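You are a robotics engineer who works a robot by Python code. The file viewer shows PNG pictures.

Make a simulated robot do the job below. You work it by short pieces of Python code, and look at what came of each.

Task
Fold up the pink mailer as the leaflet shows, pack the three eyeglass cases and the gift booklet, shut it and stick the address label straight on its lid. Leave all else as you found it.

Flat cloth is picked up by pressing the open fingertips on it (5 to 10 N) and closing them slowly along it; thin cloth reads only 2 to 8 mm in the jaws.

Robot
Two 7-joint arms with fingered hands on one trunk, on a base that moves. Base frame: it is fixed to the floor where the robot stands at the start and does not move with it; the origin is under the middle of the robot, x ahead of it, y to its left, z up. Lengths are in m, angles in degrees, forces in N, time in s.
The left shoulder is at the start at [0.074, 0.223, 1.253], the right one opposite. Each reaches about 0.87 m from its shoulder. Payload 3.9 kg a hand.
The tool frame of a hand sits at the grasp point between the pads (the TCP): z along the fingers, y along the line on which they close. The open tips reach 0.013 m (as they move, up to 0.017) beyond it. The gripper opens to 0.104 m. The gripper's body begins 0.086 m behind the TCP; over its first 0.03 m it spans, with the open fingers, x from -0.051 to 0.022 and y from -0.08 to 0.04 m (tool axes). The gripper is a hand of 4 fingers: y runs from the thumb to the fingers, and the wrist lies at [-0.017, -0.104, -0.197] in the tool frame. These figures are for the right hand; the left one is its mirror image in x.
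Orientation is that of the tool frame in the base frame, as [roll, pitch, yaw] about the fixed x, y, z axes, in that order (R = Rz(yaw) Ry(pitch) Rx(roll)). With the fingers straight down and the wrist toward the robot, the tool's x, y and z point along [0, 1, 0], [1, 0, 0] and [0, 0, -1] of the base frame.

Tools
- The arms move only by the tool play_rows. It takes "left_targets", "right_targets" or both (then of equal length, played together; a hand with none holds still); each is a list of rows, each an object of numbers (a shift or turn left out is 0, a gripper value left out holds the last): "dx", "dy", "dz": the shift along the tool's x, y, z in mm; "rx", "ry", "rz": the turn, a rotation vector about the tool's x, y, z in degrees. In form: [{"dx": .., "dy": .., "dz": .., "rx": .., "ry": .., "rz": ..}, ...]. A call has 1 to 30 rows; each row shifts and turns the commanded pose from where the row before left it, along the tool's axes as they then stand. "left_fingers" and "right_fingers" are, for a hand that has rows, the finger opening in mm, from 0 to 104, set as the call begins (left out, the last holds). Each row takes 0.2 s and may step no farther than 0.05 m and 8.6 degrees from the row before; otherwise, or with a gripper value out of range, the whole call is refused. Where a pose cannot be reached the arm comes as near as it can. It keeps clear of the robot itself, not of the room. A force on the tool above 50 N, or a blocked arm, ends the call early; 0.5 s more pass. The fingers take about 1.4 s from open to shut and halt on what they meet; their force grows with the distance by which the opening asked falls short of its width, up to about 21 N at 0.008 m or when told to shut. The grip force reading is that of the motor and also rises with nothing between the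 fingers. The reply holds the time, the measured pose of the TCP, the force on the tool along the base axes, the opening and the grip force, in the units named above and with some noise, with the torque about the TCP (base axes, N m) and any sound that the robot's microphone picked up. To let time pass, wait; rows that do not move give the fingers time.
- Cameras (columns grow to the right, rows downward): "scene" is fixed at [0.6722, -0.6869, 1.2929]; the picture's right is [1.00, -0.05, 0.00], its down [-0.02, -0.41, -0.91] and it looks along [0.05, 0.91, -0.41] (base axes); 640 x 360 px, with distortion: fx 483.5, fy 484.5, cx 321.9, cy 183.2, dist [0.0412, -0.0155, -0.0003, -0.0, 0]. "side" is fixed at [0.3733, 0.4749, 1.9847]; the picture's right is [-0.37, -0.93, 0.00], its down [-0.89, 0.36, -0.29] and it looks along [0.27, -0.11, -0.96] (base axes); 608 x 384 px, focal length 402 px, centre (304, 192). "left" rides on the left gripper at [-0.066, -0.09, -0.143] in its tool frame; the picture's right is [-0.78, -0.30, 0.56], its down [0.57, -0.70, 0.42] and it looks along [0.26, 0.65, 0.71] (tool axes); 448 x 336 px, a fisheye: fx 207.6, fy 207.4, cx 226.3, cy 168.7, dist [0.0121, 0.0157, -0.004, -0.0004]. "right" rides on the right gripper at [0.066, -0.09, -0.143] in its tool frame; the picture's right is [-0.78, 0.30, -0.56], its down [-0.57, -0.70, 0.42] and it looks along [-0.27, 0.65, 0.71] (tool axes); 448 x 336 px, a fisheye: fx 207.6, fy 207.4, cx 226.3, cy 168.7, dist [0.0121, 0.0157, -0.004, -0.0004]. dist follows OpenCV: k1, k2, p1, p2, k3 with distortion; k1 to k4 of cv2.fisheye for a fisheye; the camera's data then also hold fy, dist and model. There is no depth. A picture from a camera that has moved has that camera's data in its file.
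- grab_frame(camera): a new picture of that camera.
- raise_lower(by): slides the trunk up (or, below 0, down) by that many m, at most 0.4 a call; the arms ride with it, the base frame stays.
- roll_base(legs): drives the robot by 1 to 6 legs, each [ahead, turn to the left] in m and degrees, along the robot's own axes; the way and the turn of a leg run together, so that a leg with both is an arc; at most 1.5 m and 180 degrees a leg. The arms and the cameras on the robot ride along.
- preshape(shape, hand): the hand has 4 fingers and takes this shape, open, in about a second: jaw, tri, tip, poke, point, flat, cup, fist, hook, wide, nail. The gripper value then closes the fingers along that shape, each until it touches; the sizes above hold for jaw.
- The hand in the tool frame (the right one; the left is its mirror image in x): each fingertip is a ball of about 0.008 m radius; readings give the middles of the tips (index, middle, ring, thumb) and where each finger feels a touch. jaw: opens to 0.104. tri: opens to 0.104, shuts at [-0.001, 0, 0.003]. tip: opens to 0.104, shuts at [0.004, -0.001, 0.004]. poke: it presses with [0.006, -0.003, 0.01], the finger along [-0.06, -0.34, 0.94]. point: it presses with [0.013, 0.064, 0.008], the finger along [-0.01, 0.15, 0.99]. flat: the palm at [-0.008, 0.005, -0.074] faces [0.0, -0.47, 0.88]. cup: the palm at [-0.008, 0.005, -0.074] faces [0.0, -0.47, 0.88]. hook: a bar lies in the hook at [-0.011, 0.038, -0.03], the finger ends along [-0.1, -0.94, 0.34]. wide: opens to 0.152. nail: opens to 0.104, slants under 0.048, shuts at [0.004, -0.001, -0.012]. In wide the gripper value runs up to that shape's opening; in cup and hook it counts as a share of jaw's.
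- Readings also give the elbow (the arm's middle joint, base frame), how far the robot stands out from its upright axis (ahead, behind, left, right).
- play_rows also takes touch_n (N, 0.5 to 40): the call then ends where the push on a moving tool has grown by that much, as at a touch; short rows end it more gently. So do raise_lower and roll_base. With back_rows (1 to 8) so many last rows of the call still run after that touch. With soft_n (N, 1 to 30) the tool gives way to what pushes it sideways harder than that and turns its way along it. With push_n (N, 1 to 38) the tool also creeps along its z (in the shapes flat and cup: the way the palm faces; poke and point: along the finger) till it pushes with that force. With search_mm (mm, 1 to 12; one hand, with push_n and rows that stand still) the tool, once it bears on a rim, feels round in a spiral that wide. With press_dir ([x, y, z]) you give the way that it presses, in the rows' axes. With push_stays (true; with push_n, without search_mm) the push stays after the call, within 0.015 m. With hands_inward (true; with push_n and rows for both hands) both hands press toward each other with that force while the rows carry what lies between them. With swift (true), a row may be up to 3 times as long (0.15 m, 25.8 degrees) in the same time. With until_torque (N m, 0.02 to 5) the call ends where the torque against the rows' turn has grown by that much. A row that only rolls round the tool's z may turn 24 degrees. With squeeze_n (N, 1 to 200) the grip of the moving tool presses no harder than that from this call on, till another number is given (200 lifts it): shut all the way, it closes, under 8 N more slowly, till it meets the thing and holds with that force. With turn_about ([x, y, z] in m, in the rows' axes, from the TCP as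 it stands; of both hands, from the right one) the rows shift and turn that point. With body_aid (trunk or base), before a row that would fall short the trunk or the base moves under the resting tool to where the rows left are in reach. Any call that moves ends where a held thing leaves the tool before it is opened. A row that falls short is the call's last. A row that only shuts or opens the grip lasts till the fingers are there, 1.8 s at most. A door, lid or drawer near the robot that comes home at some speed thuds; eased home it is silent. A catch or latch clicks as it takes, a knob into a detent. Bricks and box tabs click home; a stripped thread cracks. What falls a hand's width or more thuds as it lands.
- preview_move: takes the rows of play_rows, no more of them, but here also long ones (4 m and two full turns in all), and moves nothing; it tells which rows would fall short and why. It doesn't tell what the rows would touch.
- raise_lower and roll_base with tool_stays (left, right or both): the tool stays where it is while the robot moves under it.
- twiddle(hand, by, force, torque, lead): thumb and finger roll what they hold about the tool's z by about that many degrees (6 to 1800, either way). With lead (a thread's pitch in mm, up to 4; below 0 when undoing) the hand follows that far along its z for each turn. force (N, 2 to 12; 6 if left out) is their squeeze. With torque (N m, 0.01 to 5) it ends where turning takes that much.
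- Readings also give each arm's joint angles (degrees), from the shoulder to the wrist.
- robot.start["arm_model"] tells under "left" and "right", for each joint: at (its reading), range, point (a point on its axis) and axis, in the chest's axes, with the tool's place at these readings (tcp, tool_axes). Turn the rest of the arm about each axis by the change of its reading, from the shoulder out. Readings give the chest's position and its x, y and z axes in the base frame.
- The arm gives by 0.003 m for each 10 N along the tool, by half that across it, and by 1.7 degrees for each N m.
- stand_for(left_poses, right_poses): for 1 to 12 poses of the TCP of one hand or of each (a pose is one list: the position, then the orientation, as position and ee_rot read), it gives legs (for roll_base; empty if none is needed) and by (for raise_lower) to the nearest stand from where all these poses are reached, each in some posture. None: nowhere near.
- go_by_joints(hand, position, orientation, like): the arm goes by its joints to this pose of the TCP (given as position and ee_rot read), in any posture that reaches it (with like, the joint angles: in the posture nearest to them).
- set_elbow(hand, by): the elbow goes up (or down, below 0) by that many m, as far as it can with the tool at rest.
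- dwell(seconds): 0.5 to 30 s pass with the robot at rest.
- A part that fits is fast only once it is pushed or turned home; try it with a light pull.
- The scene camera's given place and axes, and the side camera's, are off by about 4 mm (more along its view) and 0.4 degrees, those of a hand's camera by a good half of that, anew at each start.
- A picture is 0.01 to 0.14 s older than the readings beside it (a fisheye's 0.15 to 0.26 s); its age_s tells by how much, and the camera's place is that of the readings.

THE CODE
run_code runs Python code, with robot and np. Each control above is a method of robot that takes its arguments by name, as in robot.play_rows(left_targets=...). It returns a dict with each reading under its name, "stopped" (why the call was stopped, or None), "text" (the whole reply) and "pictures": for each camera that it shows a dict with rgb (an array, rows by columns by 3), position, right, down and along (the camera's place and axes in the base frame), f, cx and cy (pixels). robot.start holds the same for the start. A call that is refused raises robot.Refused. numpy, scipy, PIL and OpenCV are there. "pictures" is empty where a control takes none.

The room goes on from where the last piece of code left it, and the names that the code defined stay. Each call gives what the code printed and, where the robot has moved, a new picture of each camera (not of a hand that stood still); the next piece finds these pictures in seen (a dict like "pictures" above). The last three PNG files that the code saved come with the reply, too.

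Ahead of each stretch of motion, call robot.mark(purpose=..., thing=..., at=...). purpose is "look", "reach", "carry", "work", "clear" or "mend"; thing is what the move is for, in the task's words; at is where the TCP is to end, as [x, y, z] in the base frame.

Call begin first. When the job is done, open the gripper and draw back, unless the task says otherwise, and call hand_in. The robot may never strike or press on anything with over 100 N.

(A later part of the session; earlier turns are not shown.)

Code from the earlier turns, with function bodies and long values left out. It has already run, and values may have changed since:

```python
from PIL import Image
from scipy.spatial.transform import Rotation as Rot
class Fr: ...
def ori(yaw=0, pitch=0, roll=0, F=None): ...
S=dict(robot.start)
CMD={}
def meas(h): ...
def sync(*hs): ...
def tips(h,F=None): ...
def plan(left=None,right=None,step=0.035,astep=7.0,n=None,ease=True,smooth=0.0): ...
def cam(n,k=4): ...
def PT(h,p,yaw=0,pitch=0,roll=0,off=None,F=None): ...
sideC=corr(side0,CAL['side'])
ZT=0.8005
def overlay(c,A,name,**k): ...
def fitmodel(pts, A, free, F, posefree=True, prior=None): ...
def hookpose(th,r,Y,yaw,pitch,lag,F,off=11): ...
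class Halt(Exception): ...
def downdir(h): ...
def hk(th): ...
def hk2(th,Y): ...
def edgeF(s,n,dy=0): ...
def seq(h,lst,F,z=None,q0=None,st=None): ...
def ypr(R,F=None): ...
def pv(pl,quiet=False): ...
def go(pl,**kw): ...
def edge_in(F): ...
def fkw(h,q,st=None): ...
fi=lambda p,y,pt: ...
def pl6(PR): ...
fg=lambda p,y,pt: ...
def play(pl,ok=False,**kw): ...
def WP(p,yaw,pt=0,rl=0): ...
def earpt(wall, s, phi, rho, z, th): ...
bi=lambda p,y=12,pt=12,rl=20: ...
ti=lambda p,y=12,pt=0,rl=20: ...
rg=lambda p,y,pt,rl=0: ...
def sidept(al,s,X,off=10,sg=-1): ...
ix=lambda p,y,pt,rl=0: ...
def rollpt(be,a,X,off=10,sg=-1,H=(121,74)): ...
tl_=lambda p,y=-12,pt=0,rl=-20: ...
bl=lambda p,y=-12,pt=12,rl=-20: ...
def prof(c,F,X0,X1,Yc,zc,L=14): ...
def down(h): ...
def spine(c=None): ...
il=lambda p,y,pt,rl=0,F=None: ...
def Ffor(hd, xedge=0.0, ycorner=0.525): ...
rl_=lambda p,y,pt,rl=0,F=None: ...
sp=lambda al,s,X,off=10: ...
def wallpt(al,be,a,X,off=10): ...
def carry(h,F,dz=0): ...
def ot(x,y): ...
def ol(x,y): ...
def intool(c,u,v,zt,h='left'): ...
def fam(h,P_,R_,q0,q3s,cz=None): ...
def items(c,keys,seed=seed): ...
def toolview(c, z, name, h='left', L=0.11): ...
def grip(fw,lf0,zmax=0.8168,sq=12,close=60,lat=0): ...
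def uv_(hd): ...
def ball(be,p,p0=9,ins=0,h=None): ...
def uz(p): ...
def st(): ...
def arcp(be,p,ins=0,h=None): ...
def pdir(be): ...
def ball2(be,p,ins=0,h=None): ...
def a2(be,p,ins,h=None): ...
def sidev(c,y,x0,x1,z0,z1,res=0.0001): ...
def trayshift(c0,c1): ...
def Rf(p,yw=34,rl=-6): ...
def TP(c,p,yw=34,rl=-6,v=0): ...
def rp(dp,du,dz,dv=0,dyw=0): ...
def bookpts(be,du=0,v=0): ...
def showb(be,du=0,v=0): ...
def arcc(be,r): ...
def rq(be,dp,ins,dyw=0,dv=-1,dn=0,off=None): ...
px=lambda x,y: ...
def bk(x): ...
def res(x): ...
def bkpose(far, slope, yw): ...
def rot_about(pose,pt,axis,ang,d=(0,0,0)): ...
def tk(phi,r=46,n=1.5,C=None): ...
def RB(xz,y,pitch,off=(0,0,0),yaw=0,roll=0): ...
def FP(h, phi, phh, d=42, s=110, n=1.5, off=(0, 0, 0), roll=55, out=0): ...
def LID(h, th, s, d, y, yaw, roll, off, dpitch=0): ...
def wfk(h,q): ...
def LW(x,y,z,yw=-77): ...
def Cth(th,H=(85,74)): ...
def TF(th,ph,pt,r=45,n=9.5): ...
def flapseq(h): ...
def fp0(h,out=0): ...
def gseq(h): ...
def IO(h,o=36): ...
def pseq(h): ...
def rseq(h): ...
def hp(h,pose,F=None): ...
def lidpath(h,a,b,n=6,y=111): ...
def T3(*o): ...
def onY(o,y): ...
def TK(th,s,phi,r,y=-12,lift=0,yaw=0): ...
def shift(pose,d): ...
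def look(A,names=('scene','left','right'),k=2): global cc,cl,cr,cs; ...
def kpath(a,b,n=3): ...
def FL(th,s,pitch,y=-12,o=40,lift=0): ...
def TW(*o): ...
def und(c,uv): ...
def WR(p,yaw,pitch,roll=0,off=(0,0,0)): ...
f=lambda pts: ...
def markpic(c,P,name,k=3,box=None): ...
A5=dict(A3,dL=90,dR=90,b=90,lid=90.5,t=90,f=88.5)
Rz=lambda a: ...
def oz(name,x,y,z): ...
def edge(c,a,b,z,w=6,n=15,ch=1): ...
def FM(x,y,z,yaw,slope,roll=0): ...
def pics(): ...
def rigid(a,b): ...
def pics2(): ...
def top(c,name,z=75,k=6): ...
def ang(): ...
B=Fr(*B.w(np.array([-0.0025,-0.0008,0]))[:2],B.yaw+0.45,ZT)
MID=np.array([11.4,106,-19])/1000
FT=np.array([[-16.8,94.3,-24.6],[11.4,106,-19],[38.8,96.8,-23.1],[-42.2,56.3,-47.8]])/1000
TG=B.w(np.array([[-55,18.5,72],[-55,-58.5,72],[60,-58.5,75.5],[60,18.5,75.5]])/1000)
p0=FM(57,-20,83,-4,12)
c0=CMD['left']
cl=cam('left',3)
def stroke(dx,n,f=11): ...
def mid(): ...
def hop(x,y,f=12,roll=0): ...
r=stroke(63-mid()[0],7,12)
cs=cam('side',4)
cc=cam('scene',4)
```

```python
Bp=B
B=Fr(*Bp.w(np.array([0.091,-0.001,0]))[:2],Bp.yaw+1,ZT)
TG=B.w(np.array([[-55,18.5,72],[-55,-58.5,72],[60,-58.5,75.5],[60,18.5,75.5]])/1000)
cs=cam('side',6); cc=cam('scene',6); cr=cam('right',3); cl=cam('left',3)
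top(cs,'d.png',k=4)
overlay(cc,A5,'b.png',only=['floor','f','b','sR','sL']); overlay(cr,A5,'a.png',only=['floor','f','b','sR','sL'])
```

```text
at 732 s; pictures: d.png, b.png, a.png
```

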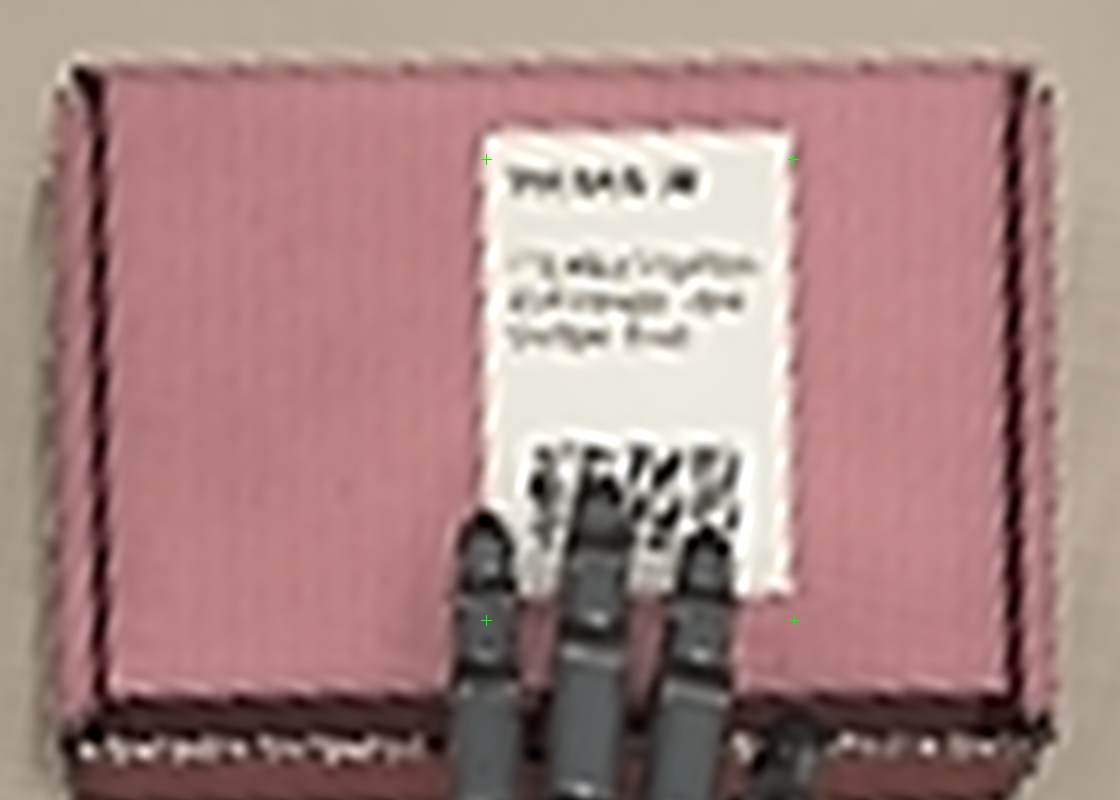

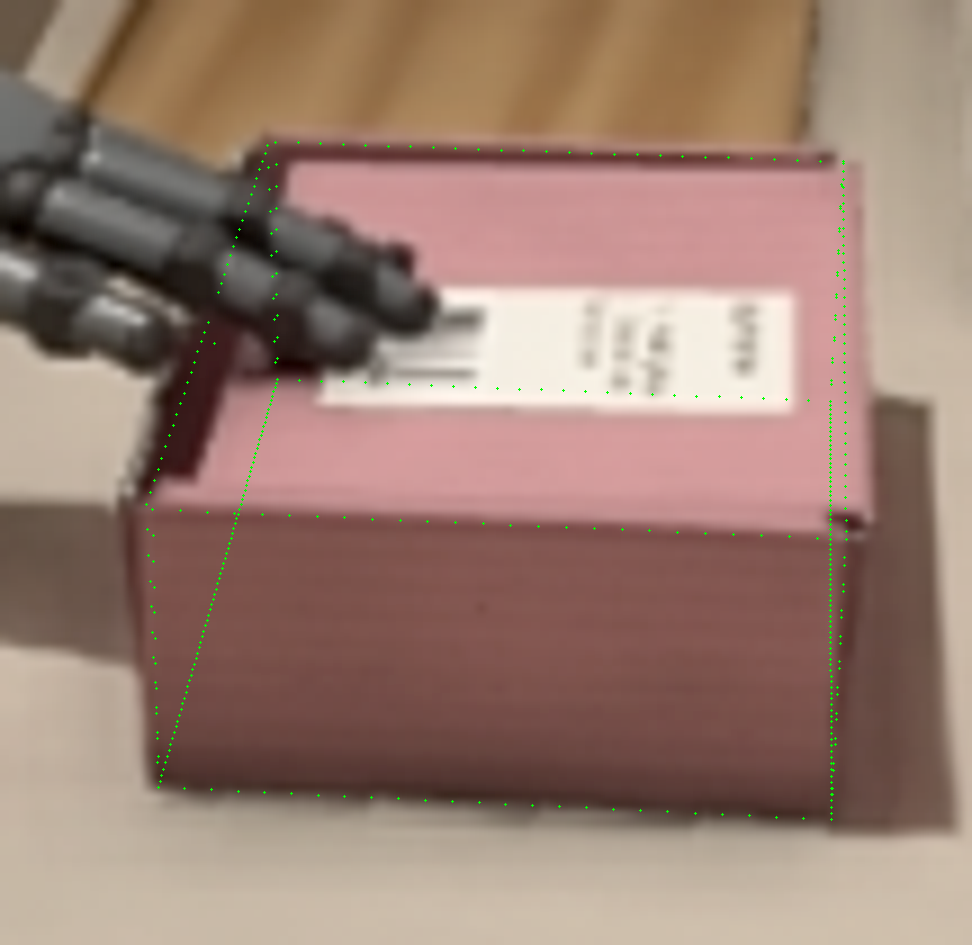

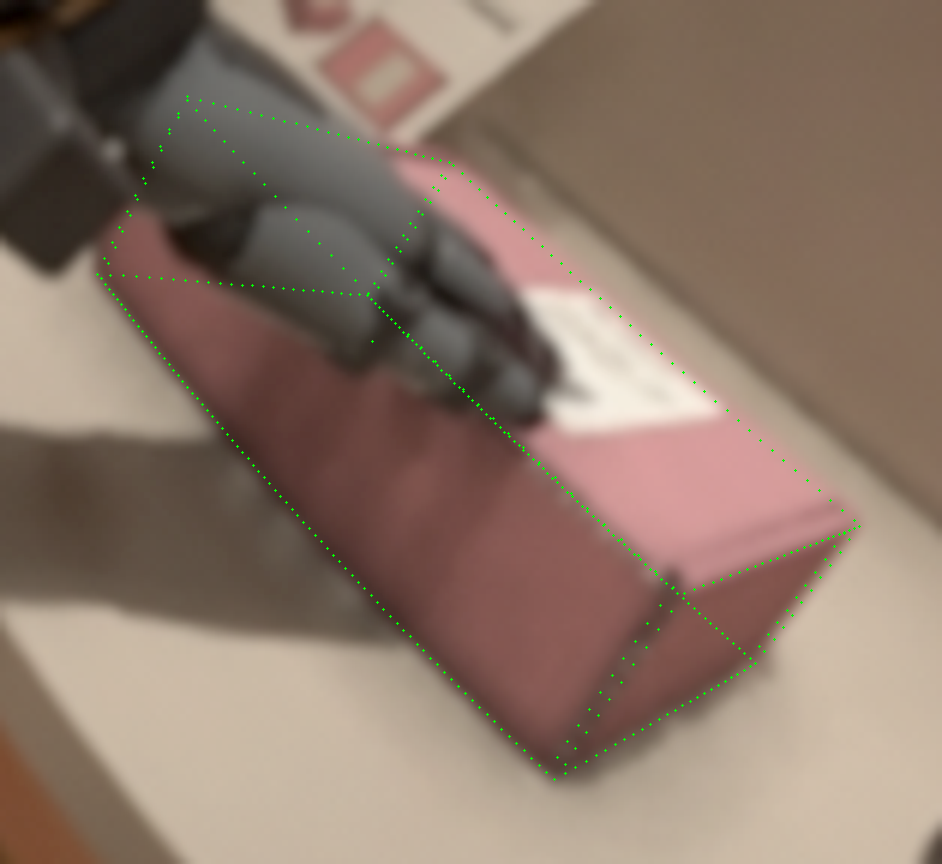

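```python
robot.mark(purpose='mend',thing='address label',at=list(FM(72,-12,82,-5,12,-1.5)[0]))
c0=CMD['left']
w=[shift(c0,(-1,0,12)),FM(30,-12,96,-5,12,-1.2),FM(72,-12,92,-5,12,-1.2)]
r=go(plan(left=w,step=0.025,smooth=0.3))
c1=CMD['left']; dz=83.5-mid()[2]; print(mid(),dz)
r=go({'left':[shift(c1,(0,0,dz*0.6))]+[shift(c1,(0,0,dz-3))]*4},push_n=12,ok=True)
def stroke(dx,n,f=12,sl=0.04):
    c0=CMD['left']; return go({'left':[shift(c0,(dx*t,0,dx*t*sl)) for t in np.linspace(0,1,n+1)[1:]]},push_n=f,ok=True)
robot.mark(purpose='work',thing='address label',at=list(FM(-46,-12,78,-5,12,-1.5)[0]))
r=stroke(-45,7)
cs=cam('side',4); cc=cam('scene',4)
top(cs,'d.png',k=4); overlay(cc,A5,'b.png',only=['floor','f','b','sR','sL'])
```

```text
t 733.7 stopped: None
  | left_touch: [-, [0.0112, 0.1044, -0.015], [0.0382, 0.0952, -0.0176], -]
  | left joints allow a turn about the tool's z of: [90.0, -70.0]
left B pos [-23.4 -12.4  31.5] err [  1.9   3.5 -13.3] F(B) [-4.3  0.2  9.7] w 0.0959 gf 0.1 q [96, 28, -123, 79, 37, -40, 118] elb [0.46 0.63 1.18]
    tips [[61.1, -34.3, 80.0], [75.3, -8.8, 76.8], [68.4, 19.8, 77.9], [15.8, -56.8, 92.5]]
    touch(B) left [None, [74.7, -8.4, 71.6], [67.4, 19.3, 71.3], None]
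[75.2898 -8.7608 76.8237] 6.676316631394101
t 735.3 stopped: None
  | left_mean force: [-0.96, -0.32, 10.16]
  | left_touch: [[-0.0164, 0.0938, -0.0163], [0.0116, 0.1056, -0.0154], [0.0386, 0.0953, -0.0175], -]
  | right_mean force: [-0.25, -0.01, 0.14]
  | left joints allow a turn about the tool's z of: [90.0, -70.0]
left B pos [-20.1 -11.5  30.9] err [0. 0. 0.] F(B) [ 0.5  0.7 12.9] w 0.0 gf 0.0 q [96, 28, -123, 78, 36, -40, 118] elb [0.47 0.64 1.18]
    tips [[64.1, -34.0, 78.6], [78.4, -8.0, 76.7], [70.4, 21.1, 75.7], [18.7, -55.9, 92.1]]
    touch(B) left [[64.9, -34.3, 70.6], [78.9, -7.3, 72.2], [70.7, 20.4, 71.1], None]
t 737.2 stopped: None
  | left_touch: [-, [0.0103, 0.1057, -0.0157], [0.0395, 0.0968, -0.0179], -]
  | left joints allow a turn about the tool's z of: [110.0, -90.0]
left B pos [-63.3 -11.4  32.9] err [0. 0. 0.] F(B) [ 3.1 -0.5 10.5] w 0.0 gf 0.0 q [97, 33, -122, 90, 32, -46, 121] elb [0.47 0.66 1.19]
    tips [[22.4, -34.7, 79.1], [35.8, -7.6, 77.3], [28.4, 21.2, 78.9], [-23.5, -55.6, 93.8]]
    touch(B) left [None, [36.2, -8.3, 73.1], [29.4, 21.6, 72.4], None]
at 737 s; pictures: scene, left, side, d.png, b.png
```

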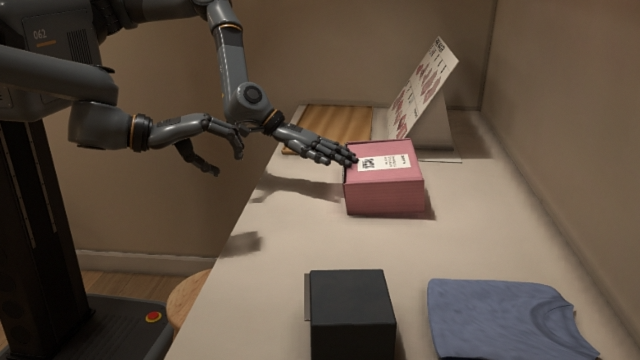

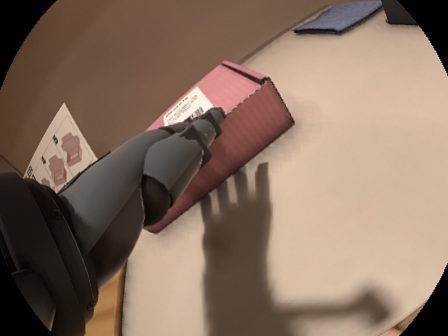

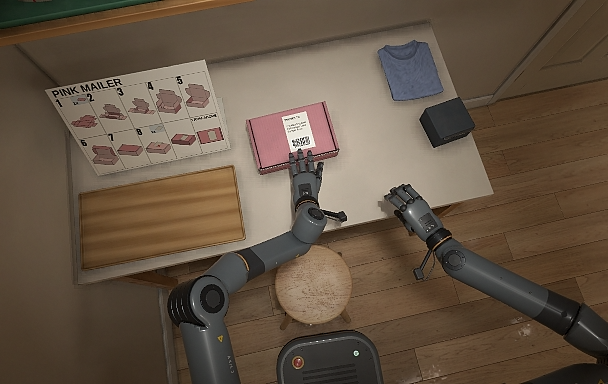

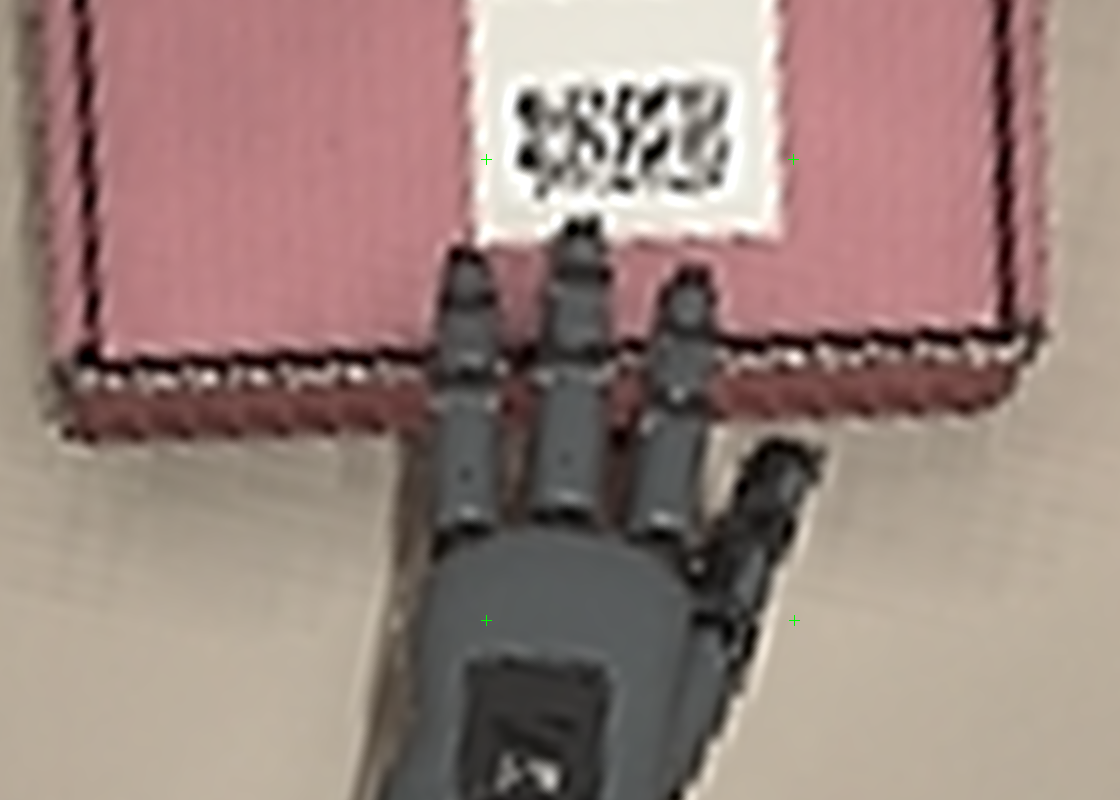

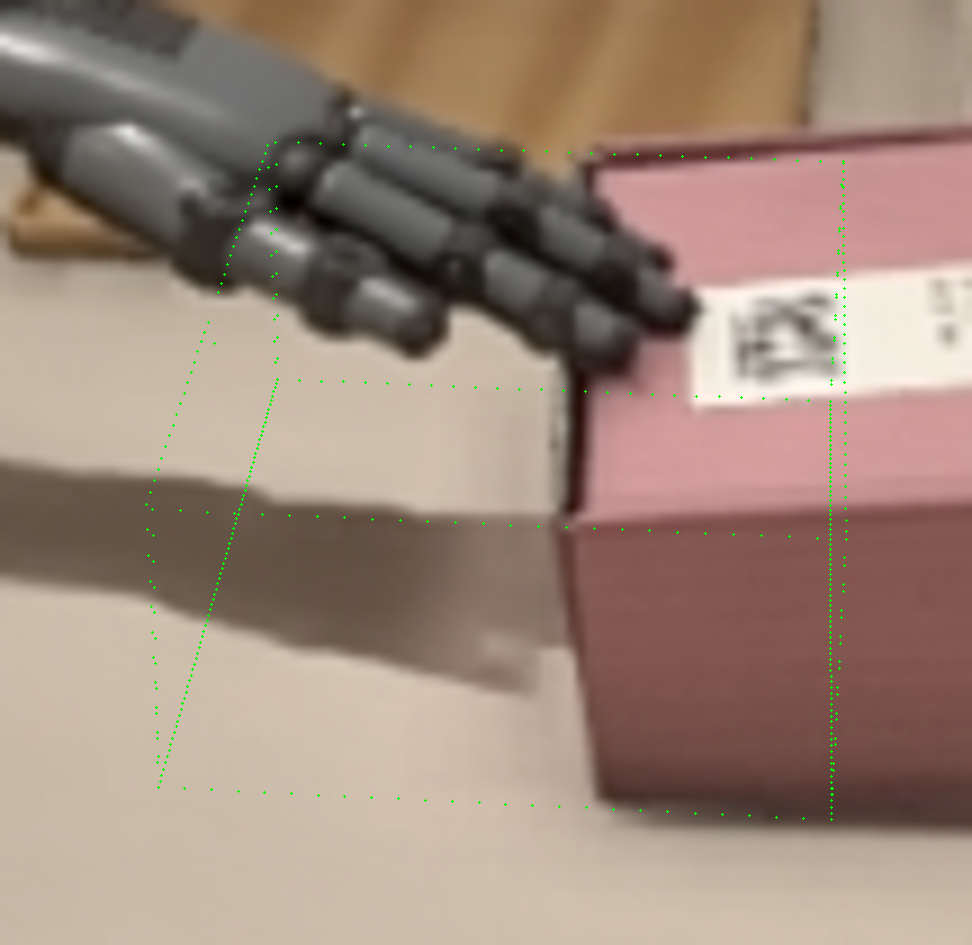

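```python
c0=CMD['left']
robot.mark(purpose='mend',thing='pink mailer',at=list(shift(c0,(0,0,22))[0]))
r=go({'left':[shift(c0,d) for d in [(2,0,1),(4,0,3),(5,0,6),(6,0,10),(6,0,16),(6,0,24),(6,0,32)]]},hold=2)
sync('left')
Bp=B
B=Fr(*Bp.w(np.array([0.101,0.002,0]))[:2],Bp.yaw+1.5,ZT)
TG=B.w(np.array([[-55,18.5,72],[-55,-58.5,72],[60,-58.5,75.5],[60,18.5,75.5]])/1000)
cs=cam('side',6); cc=cam('scene',6); cl=cam('left',3)
top(cs,'d.png',k=4); overlay(cc,A5,'b.png',only=['floor','f','b','sR','sL'])
dif=np.abs(cs['rgb'].astype(int)-sideC['rgb'].astype(int)).max(2); Image.fromarray(np.clip(dif*3,0,255).astype(np.uint8)).resize((1216,768)).save('a.png'); print(B.o,B.yaw)
```

```text
t 739.2 stopped: None
  | left_mean force: [-0.12, -0.01, 0.51]
  | right_mean force: [-0.01, -0.19, 0.23]
  | left joints allow a turn about the tool's z of: [110.0, -90.0]
left B pos [-61.3  -9.8  56.9] err [-3.9  1.6 -8. ] F(B) [-0.1 -0.4  0.4] w 0.0 gf 0.0 q [100, 34, -121, 91, 38, -45, 118] elb [0.46 0.66 1.21]
    tips [[25.8, -33.1, 100.3], [37.5, -5.0, 95.8], [31.0, 23.3, 98.2], [-19.6, -53.9, 116.5]]
[0.8727 0.316  0.8005] -7.224140229687565
at 739 s; pictures: scene, left, side, d.png, b.png, a.png
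```

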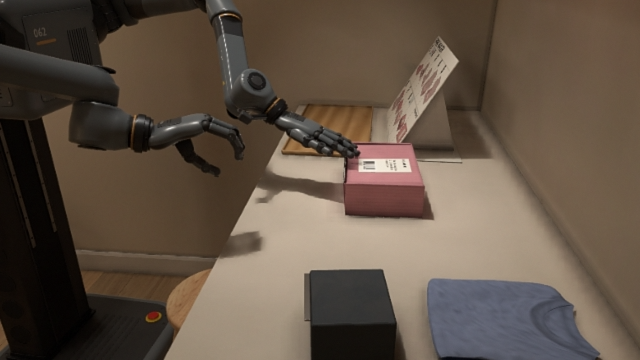

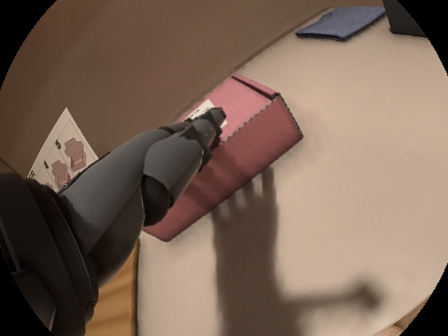

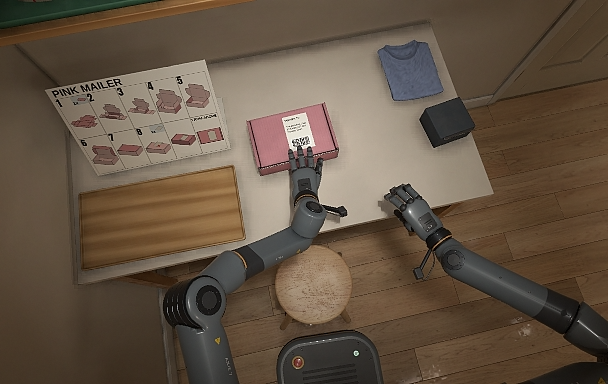

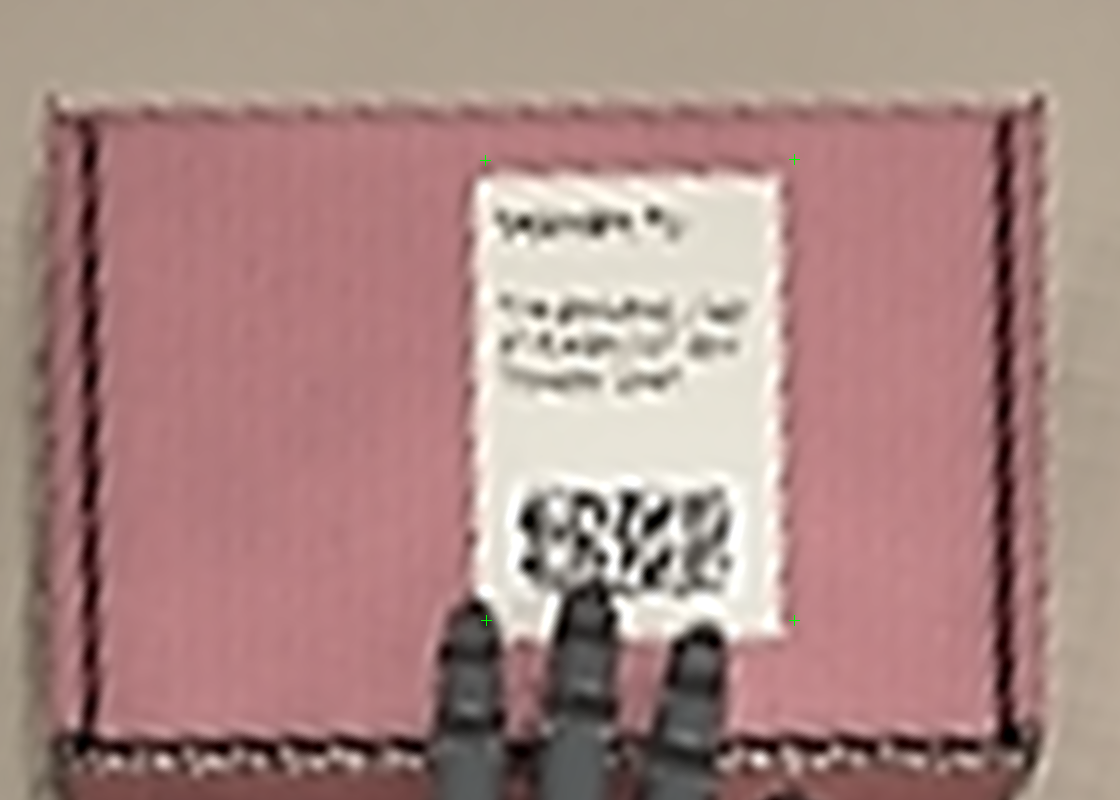

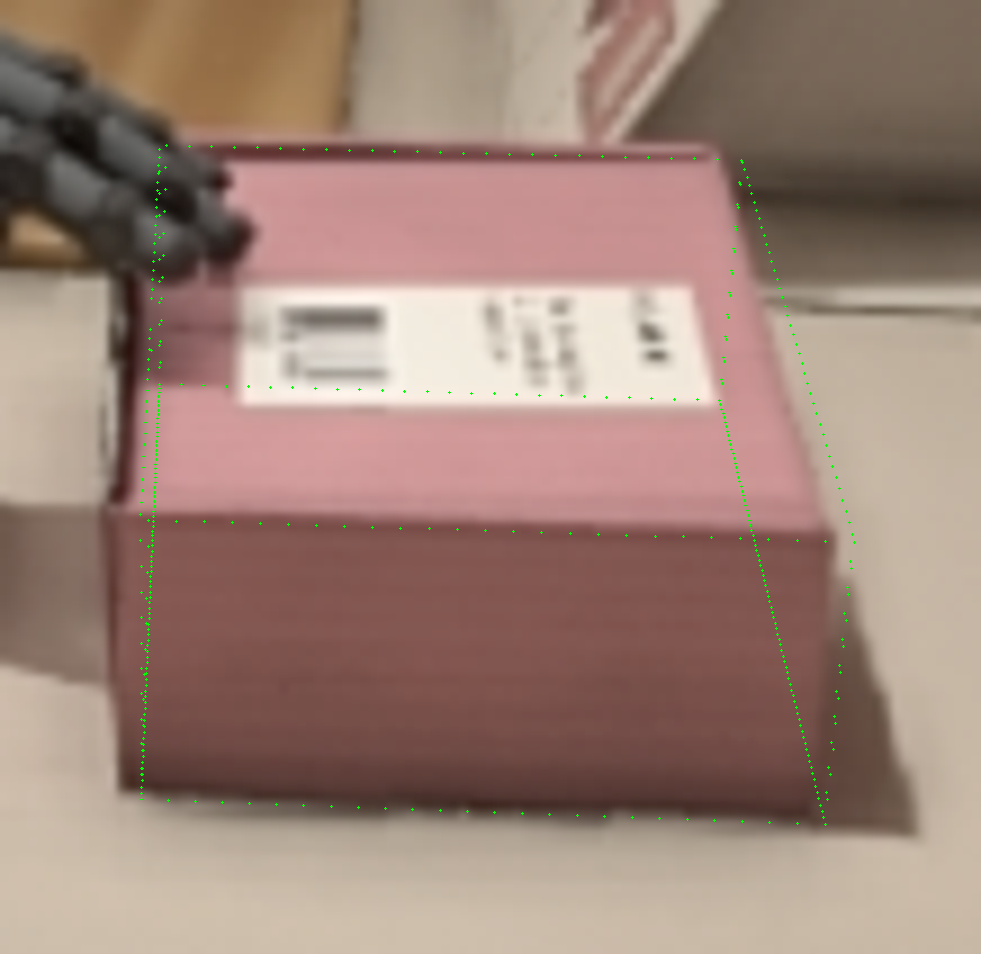

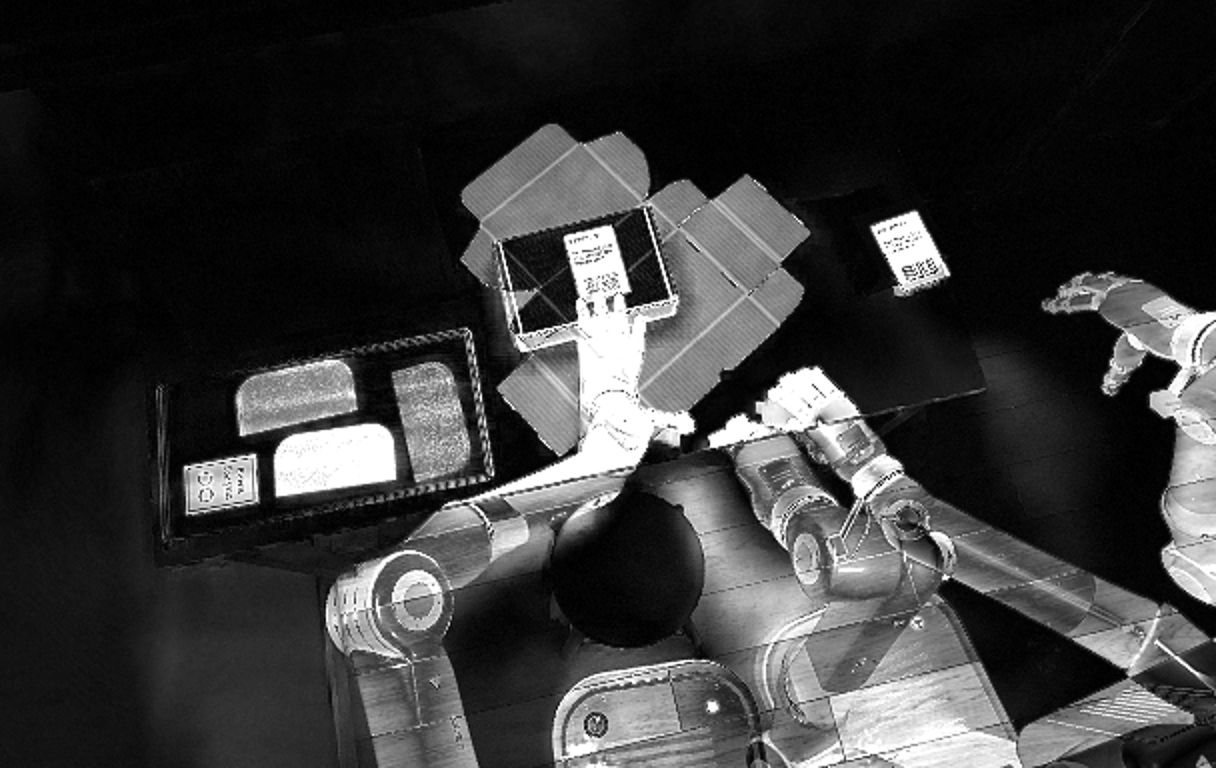

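```python
B=Fr(*B.w(np.array([-0.004,0.0032,0]))[:2],B.yaw+0.3,ZT)
TG=B.w(np.array([[-55,18.5,72],[-55,-58.5,72],[60,-58.5,75.5],[60,18.5,75.5]])/1000)
def allang():
    print('far',edge(cs,(60,16),(60,-56),75.5,w=6),'right',edge(cs,(55,-58),(-45,-58),74,w=5),'left',edge(cs,(55,18),(-45,18),74,w=5))
    print('lid back',edge(cs,(77,100),(77,-100),75,w=5),'right wall',edge(cs,(70,-125),(-70,-125),75,w=5))
allang(); print(mid(), ypr(meas('left')[1]))
for yw in (-5,-12,-20):
    seq('left',[FM(64,-12,92,yw,10,-1),FM(64,-12,70,yw,10,-1),FM(66,-28,92,yw,10,0),FM(66,-28,70,yw,10,0)],B,q0=S['left_joint angles'])
    pv(plan(left=[FM(0,-12,105,yw,11,-1),FM(64,-12,98,yw,10,-1),FM(64,-12,70,yw,10,-1),FM(66,-28,70,yw,10,0)]))
```

```text
far (array([ 59.9, -20. ]), -90.26) right (array([  5. , -58.5]), 179.58) left (array([ 5., 18.]), 179.46)
lid back (array([77.6,  0. ]), -90.17) right wall (array([  -0. , -124.4]), 179.89)
[-59.6539  -8.1776  95.8055] (np.float64(-6.5), np.float64(12.0), np.float64(-1.6))
l [-32. -16.  41.] q [  90.   16. -123.   49.   47.  -31.  105.] 0.0 0.0 elb [0.46 0.59 1.13]
l [-32. -16.  19.] q [  87.   14. -124.   45.   46.  -30.  106.] 0.0 0.0 elb [0.45 0.58 1.11]
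l [-30. -31.  41.] q [  89.   12. -123.   43.   52.  -32.  100.] 0.0 0.0 elb [0.45 0.57 1.12]
l [-30. -31.  19.] q [  86.    9. -124.   38.   52.  -30.  100.] 0.0 0.0 elb [0.44 0.56 1.1 ]
6 rows; every row is in reach
l [-31.  -4.  41.] q [  90.   21. -125.   53.   40.  -23.  107.] 0.0 0.0 elb [0.46 0.61 1.14]
l [-31.  -4.  19.] q [  87.   19. -125.   48.   39.  -22.  108.] 0.0 0.0 elb [0.46 0.61 1.12]
l [-29. -19.  41.] q [  90.   17. -125.   48.   46.  -24.  102.] 0.0 0.0 elb [0.46 0.59 1.13]
l [-29. -19.  19.] q [  87.   15. -126.   44.   45.  -22.  103.] 0.0 0.0 elb [0.45 0.59 1.11]
6 rows; every row is in reach
l [-29.   9.  41.] q [  88.   25. -123.   52.   33.  -14.  105.] 0.0 0.0 elb [0.47 0.63 1.14]
l [-29.   9.  19.] q [  84.   23. -122.   48.   31.  -13.  105.] 0.0 0.0 elb [0.46 0.63 1.12]
l [-27.  -6.  41.] q [  89.   21. -125.   49.   38.  -14.  103.] 0.0 0.0 elb [0.46 0.61 1.14]
l [-27.  -6.  19.] q [  85.   19. -125.   44.   36.  -13.  103.] 0.0 0.0 elb [0.46 0.61 1.11]
7 rows; every row is in reach
at 739 s; pictures: scene, side
```

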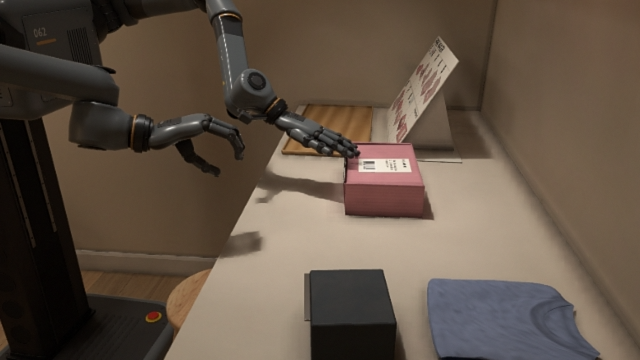

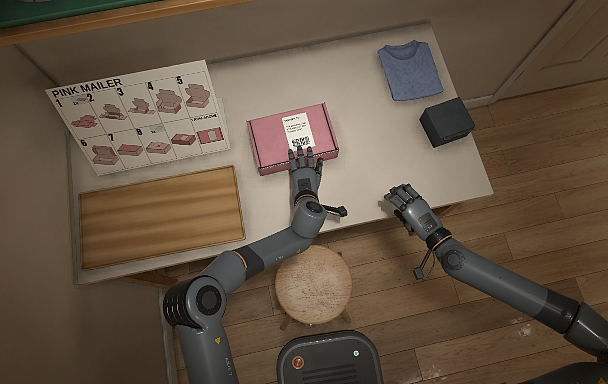

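```python
robot.mark(purpose='reach',thing='address label',at=list(FM(64,-12,82,-6,11,-1.2)[0]))
r=go(plan(left=[FM(0,-11,102,-6,11.5,-1.2),FM(64,-12.5,95,-6,11,-1.2)],step=0.03,smooth=0.3))
assert S.get('left_touch') is None
def land(f=12):
    c1=CMD['left']; dz=82.5-mid()[2]
    return go({'left':[shift(c1,(0,0,dz*0.5)),shift(c1,(0,0,dz))]+[shift(c1,(0,0,dz-4))]*5},push_n=f,ok=True)
robot.mark(purpose='work',thing='address label',at=list(FM(-40,-12,78,-6,11,-1.2)[0]))
r=land()
r=stroke(10-mid()[0],8)
cs=cam('side',4); cc=cam('scene',4)
top(cs,'d.png',k=4); overlay(cc,A5,'b.png',only=['floor','f','b','sR','sL'])
```

```text
t 741.6 stopped: None
  | left joints allow a turn about the tool's z of: [50.0, -30.0]
left B pos [-31.3 -15.3  45.5] err [ 1.3 -0.5 -0.6] F(B) [0.1 0.  0. ] w 0.0 gf 0.0 q [91, 17, -123, 50, 49, -30, 103] elb [0.45 0.59 1.13]
    tips [[51.2, -40.3, 96.4], [65.3, -13.8, 94.7], [57.7, 15.9, 94.7], [4.1, -60.1, 108.5]]
t 743.5 stopped: None
  | left_mean force: [-0.14, 0.52, 10.25]
  | left_touch: [[-0.0157, 0.0949, -0.0195], [0.011, 0.1054, -0.0161], [0.0388, 0.097, -0.0202], -]
  | right_mean force: [0.39, -0.32, 0.21]
  | left joints allow a turn about the tool's z of: [40.0, -20.0]
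left B pos [-32.  -15.8  25.5] err [0. 0. 0.] F(B) [ 1.1  0.6 11.6] w 0.0959 gf 0.1 q [87, 15, -123, 46, 42, -30, 107] elb [0.45 0.59 1.11]
    tips [[47.8, -40.3, 82.5], [61.9, -13.1, 80.1], [55.7, 15.2, 81.1], [0.9, -60.5, 89.9]]
    touch(B) left [[49.1, -39.0, 75.7], [62.7, -13.6, 75.5], [56.3, 15.1, 76.2], None]
t 745.6 stopped: None
  | left_touch: [[-0.0164, 0.0934, -0.0166], [0.0105, 0.1049, -0.0135], [0.0386, 0.0947, -0.0181], -]
  | left joints allow a turn about the tool's z of: [80.0, -50.0]
left B pos [-82.2 -14.1  27.6] err [0. 0. 0.] F(B) [ 3.   0.1 10.4] w 0.0 gf 0.1 q [90, 25, -120, 68, 31, -40, 116] elb [0.47 0.63 1.15]
    tips [[-1.8, -37.3, 81.0], [13.1, -12.5, 80.8], [6.1, 16.2, 80.0], [-48.8, -59.1, 91.6]]
    touch(B) left [[-1.2, -38.2, 73.8], [13.3, -12.6, 74.2], [5.1, 16.5, 74.9], None]
at 746 s; pictures: scene, left, side, d.png, b.png
```

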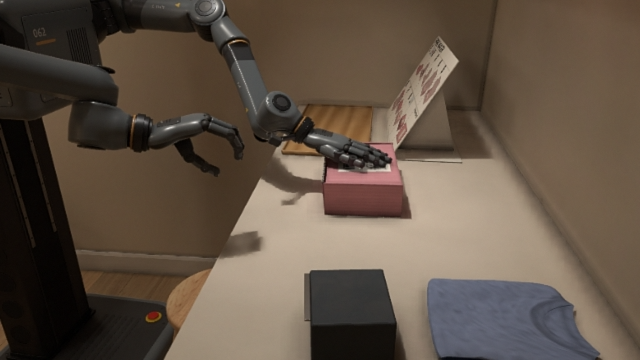

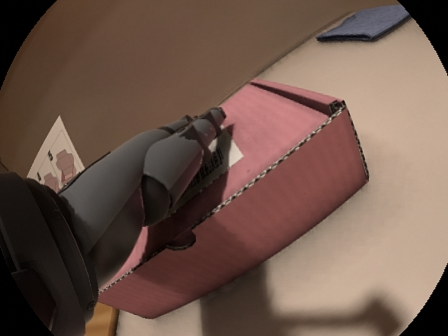

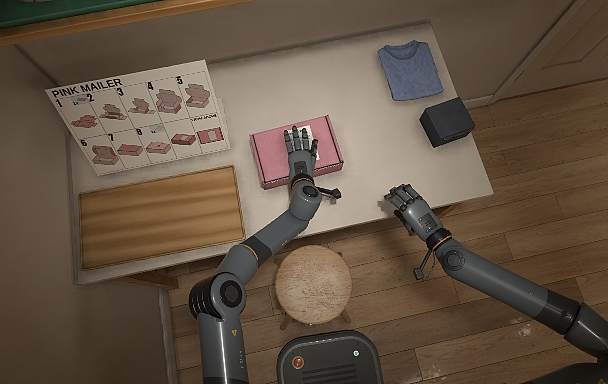

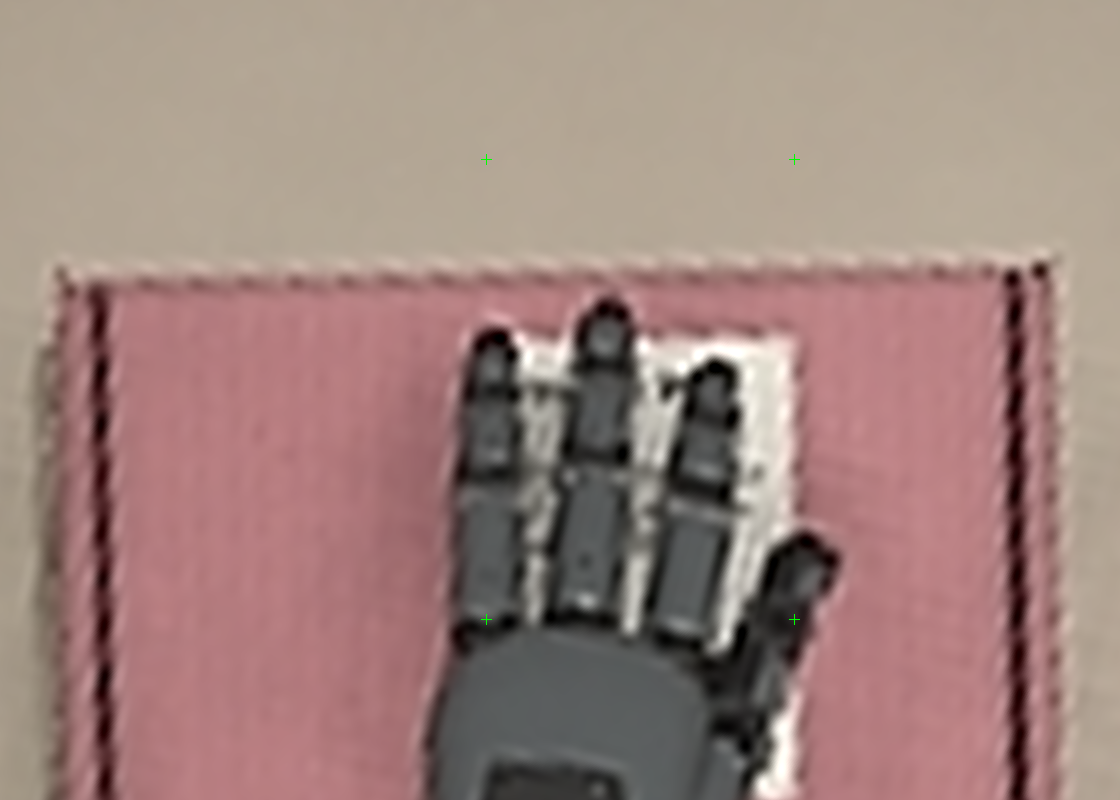

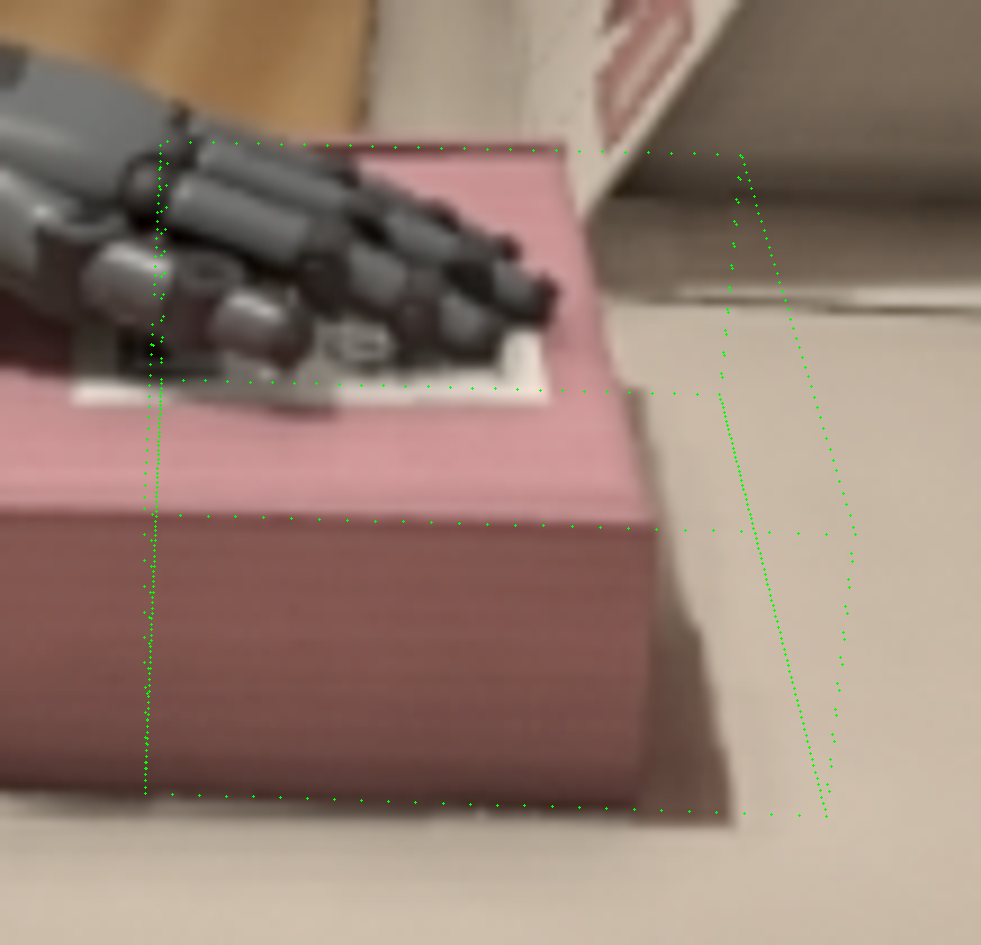

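```python
B=Fr(*B.w(np.array([-0.0465,0.0,0]))[:2],B.yaw+1.0,ZT)
TG=B.w(np.array([[-55,18.5,72],[-55,-58.5,72],[60,-58.5,75.5],[60,18.5,75.5]])/1000)
print('lid back',edge(cs,(77,100),(77,20),75,w=5),edge(cs,(77,-30),(77,-100),75,w=5),'right wall',edge(cs,(70,-125),(-70,-125),75,w=5),'label right',edge(cs,(55,-58),(15,-58),74,w=5), mid())
RT=np.array([[0.007,0.008,0.004],[-0.011,0.008,0.004],[-0.03,0.008,0],[0,-0.009,0.003]])
def RBk(x,y=-100,z=50,yaw=32,pitch=45,roll=15):
    R=ori(yaw,pitch,roll,B); k=np.argmax((RT@R.T)@B.R[:,0]); return PT('right',(x,y,z),yaw,pitch,roll,off=RT[k]),k
p,k=RBk(-100); print(k,[(B.b(p[0]+p[1]@o)*1000).round() for o in RT],hp('right',p))
pl=plan(right=[RBk(-135,-135,85)[0],p],smooth=0.4); print(pv(pl)); seq('right',[p],B,q0=S['right_joint angles'])
for y in (-12,-28):
    e=FM(-40,y,80,-6,11,-1); print([(B.b(e[0]+e[1]@o)*1000).round() for o in FT],hp('left',e)['cam'])
```

```text
lid back (array([78.9, 60. ]), -90.12) (array([ 78.7, -65. ]), -89.99) right wall (array([  -0. , -124.7]), 179.92) label right (array([ 35. , -58.8]), 178.83) [ 59.3539 -13.5236  80.7751]
2 [array([-117.,  -68.,   57.]), array([-108.,  -82.,   52.]), array([-100., -100.,   50.]), array([-126.,  -78.,   44.])] {'wrist': array([-284., -218.,  111.]), 'cam': array([-289., -119.,  106.]), 'thumbbase': array([-220., -140.,   56.]), 'thumbbase2': array([-235., -156.,   77.]), 'thumbIP': array([-157.,  -96.,   29.]), 'thumbMP': array([-184., -114.,   43.]), 'ringside': array([-140., -167.,  101.]), 'knuck': array([-120.,  -99.,  124.]), 'tcp': array([-121.,  -77.,   52.])}
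8 rows; every row is in reach
True
r [-121.  -77.   52.] q [ 52.  56. -70.  94. 110.  11. -22.] 0.0 0.0 elb [0.22 0.02 1.06]
[array([-56., -39.,  82.]), array([-40., -12.,  80.]), array([-47.,  16.,  81.]), array([-101.,  -59.,   94.])] [-270.  -65.  143.]
[array([-56., -55.,  82.]), array([-40., -28.,  80.]), array([-47.,   0.,  81.]), array([-101.,  -75.,   94.])] [-270.  -81.  143.]
at 746 s; pictures: scene, side
```

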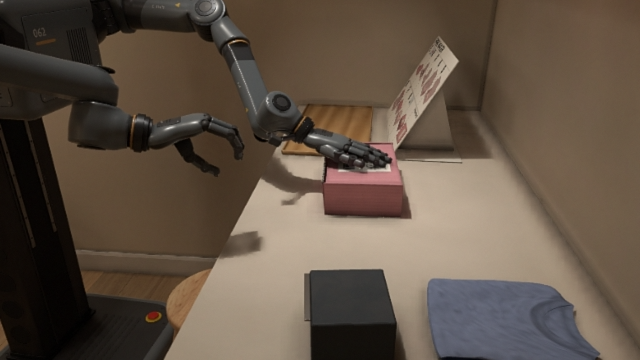

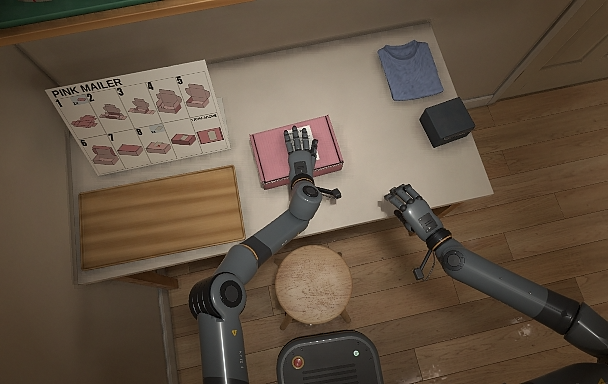

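```python
def RS(z,x=-35,y=-117,yaw=34,pitch=28,roll=12): return PT('right',(x,y,z),yaw,pitch,roll,off=RT[3])
p=RS(83); print([(B.b(p[0]+p[1]@o)*1000).round() for o in RT],hp('right',p))
plR=plan(right=[RS(125,-70,-140),RS(92)],smooth=0.4); pv(plR); seq('right',[RS(125,-70,-140),p],B,q0=S['right_joint angles'])
n=len(plR['right'])
Lw=[FM(x,-13,80,-7,11,-1.2) for x in (30,0,-40)]+[FM(-40,-13,105,-7,11,-1)]+[FM(x,-28,100,-6,11,0) for x in (0,40,62)]+[FM(x,-28,80,-6,11,0) for x in (62,30,0,-40)]
pv({'right':plR['right']+[p]*len(Lw),'left':[CMD['left']]*n+Lw})
```

```text
[array([ -25., -104.,   91.]), array([ -15., -118.,   88.]), array([  -6., -136.,   87.]), array([ -35., -117.,   83.])] {'wrist': array([-158., -253.,  209.]), 'cam': array([-177., -157.,  186.]), 'thumbbase': array([-116., -183.,  127.]), 'thumbbase2': array([-125., -196.,  153.]), 'thumbIP': array([ -66., -141.,   79.]), 'thumbMP': array([ -87., -157.,  102.]), 'ringside': array([ -27., -193.,  157.]), 'knuck': array([ -11., -121.,  162.]), 'tcp': array([ -29., -115.,   90.])}
9 rows; every row is in reach
r [ -64. -138.  132.] q [ 83.  56. -88.  71. 154. -20. -46.] 0.0 0.0 elb [0.28 0.04 1.17]
r [ -29. -115.   90.] q [ 78.  43. -82.  54. 152. -24. -51.] 0.0 0.0 elb [0.31 0.09 1.13]
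20 rows; every row is in reach
at 746 s; pictures: scene, side
```

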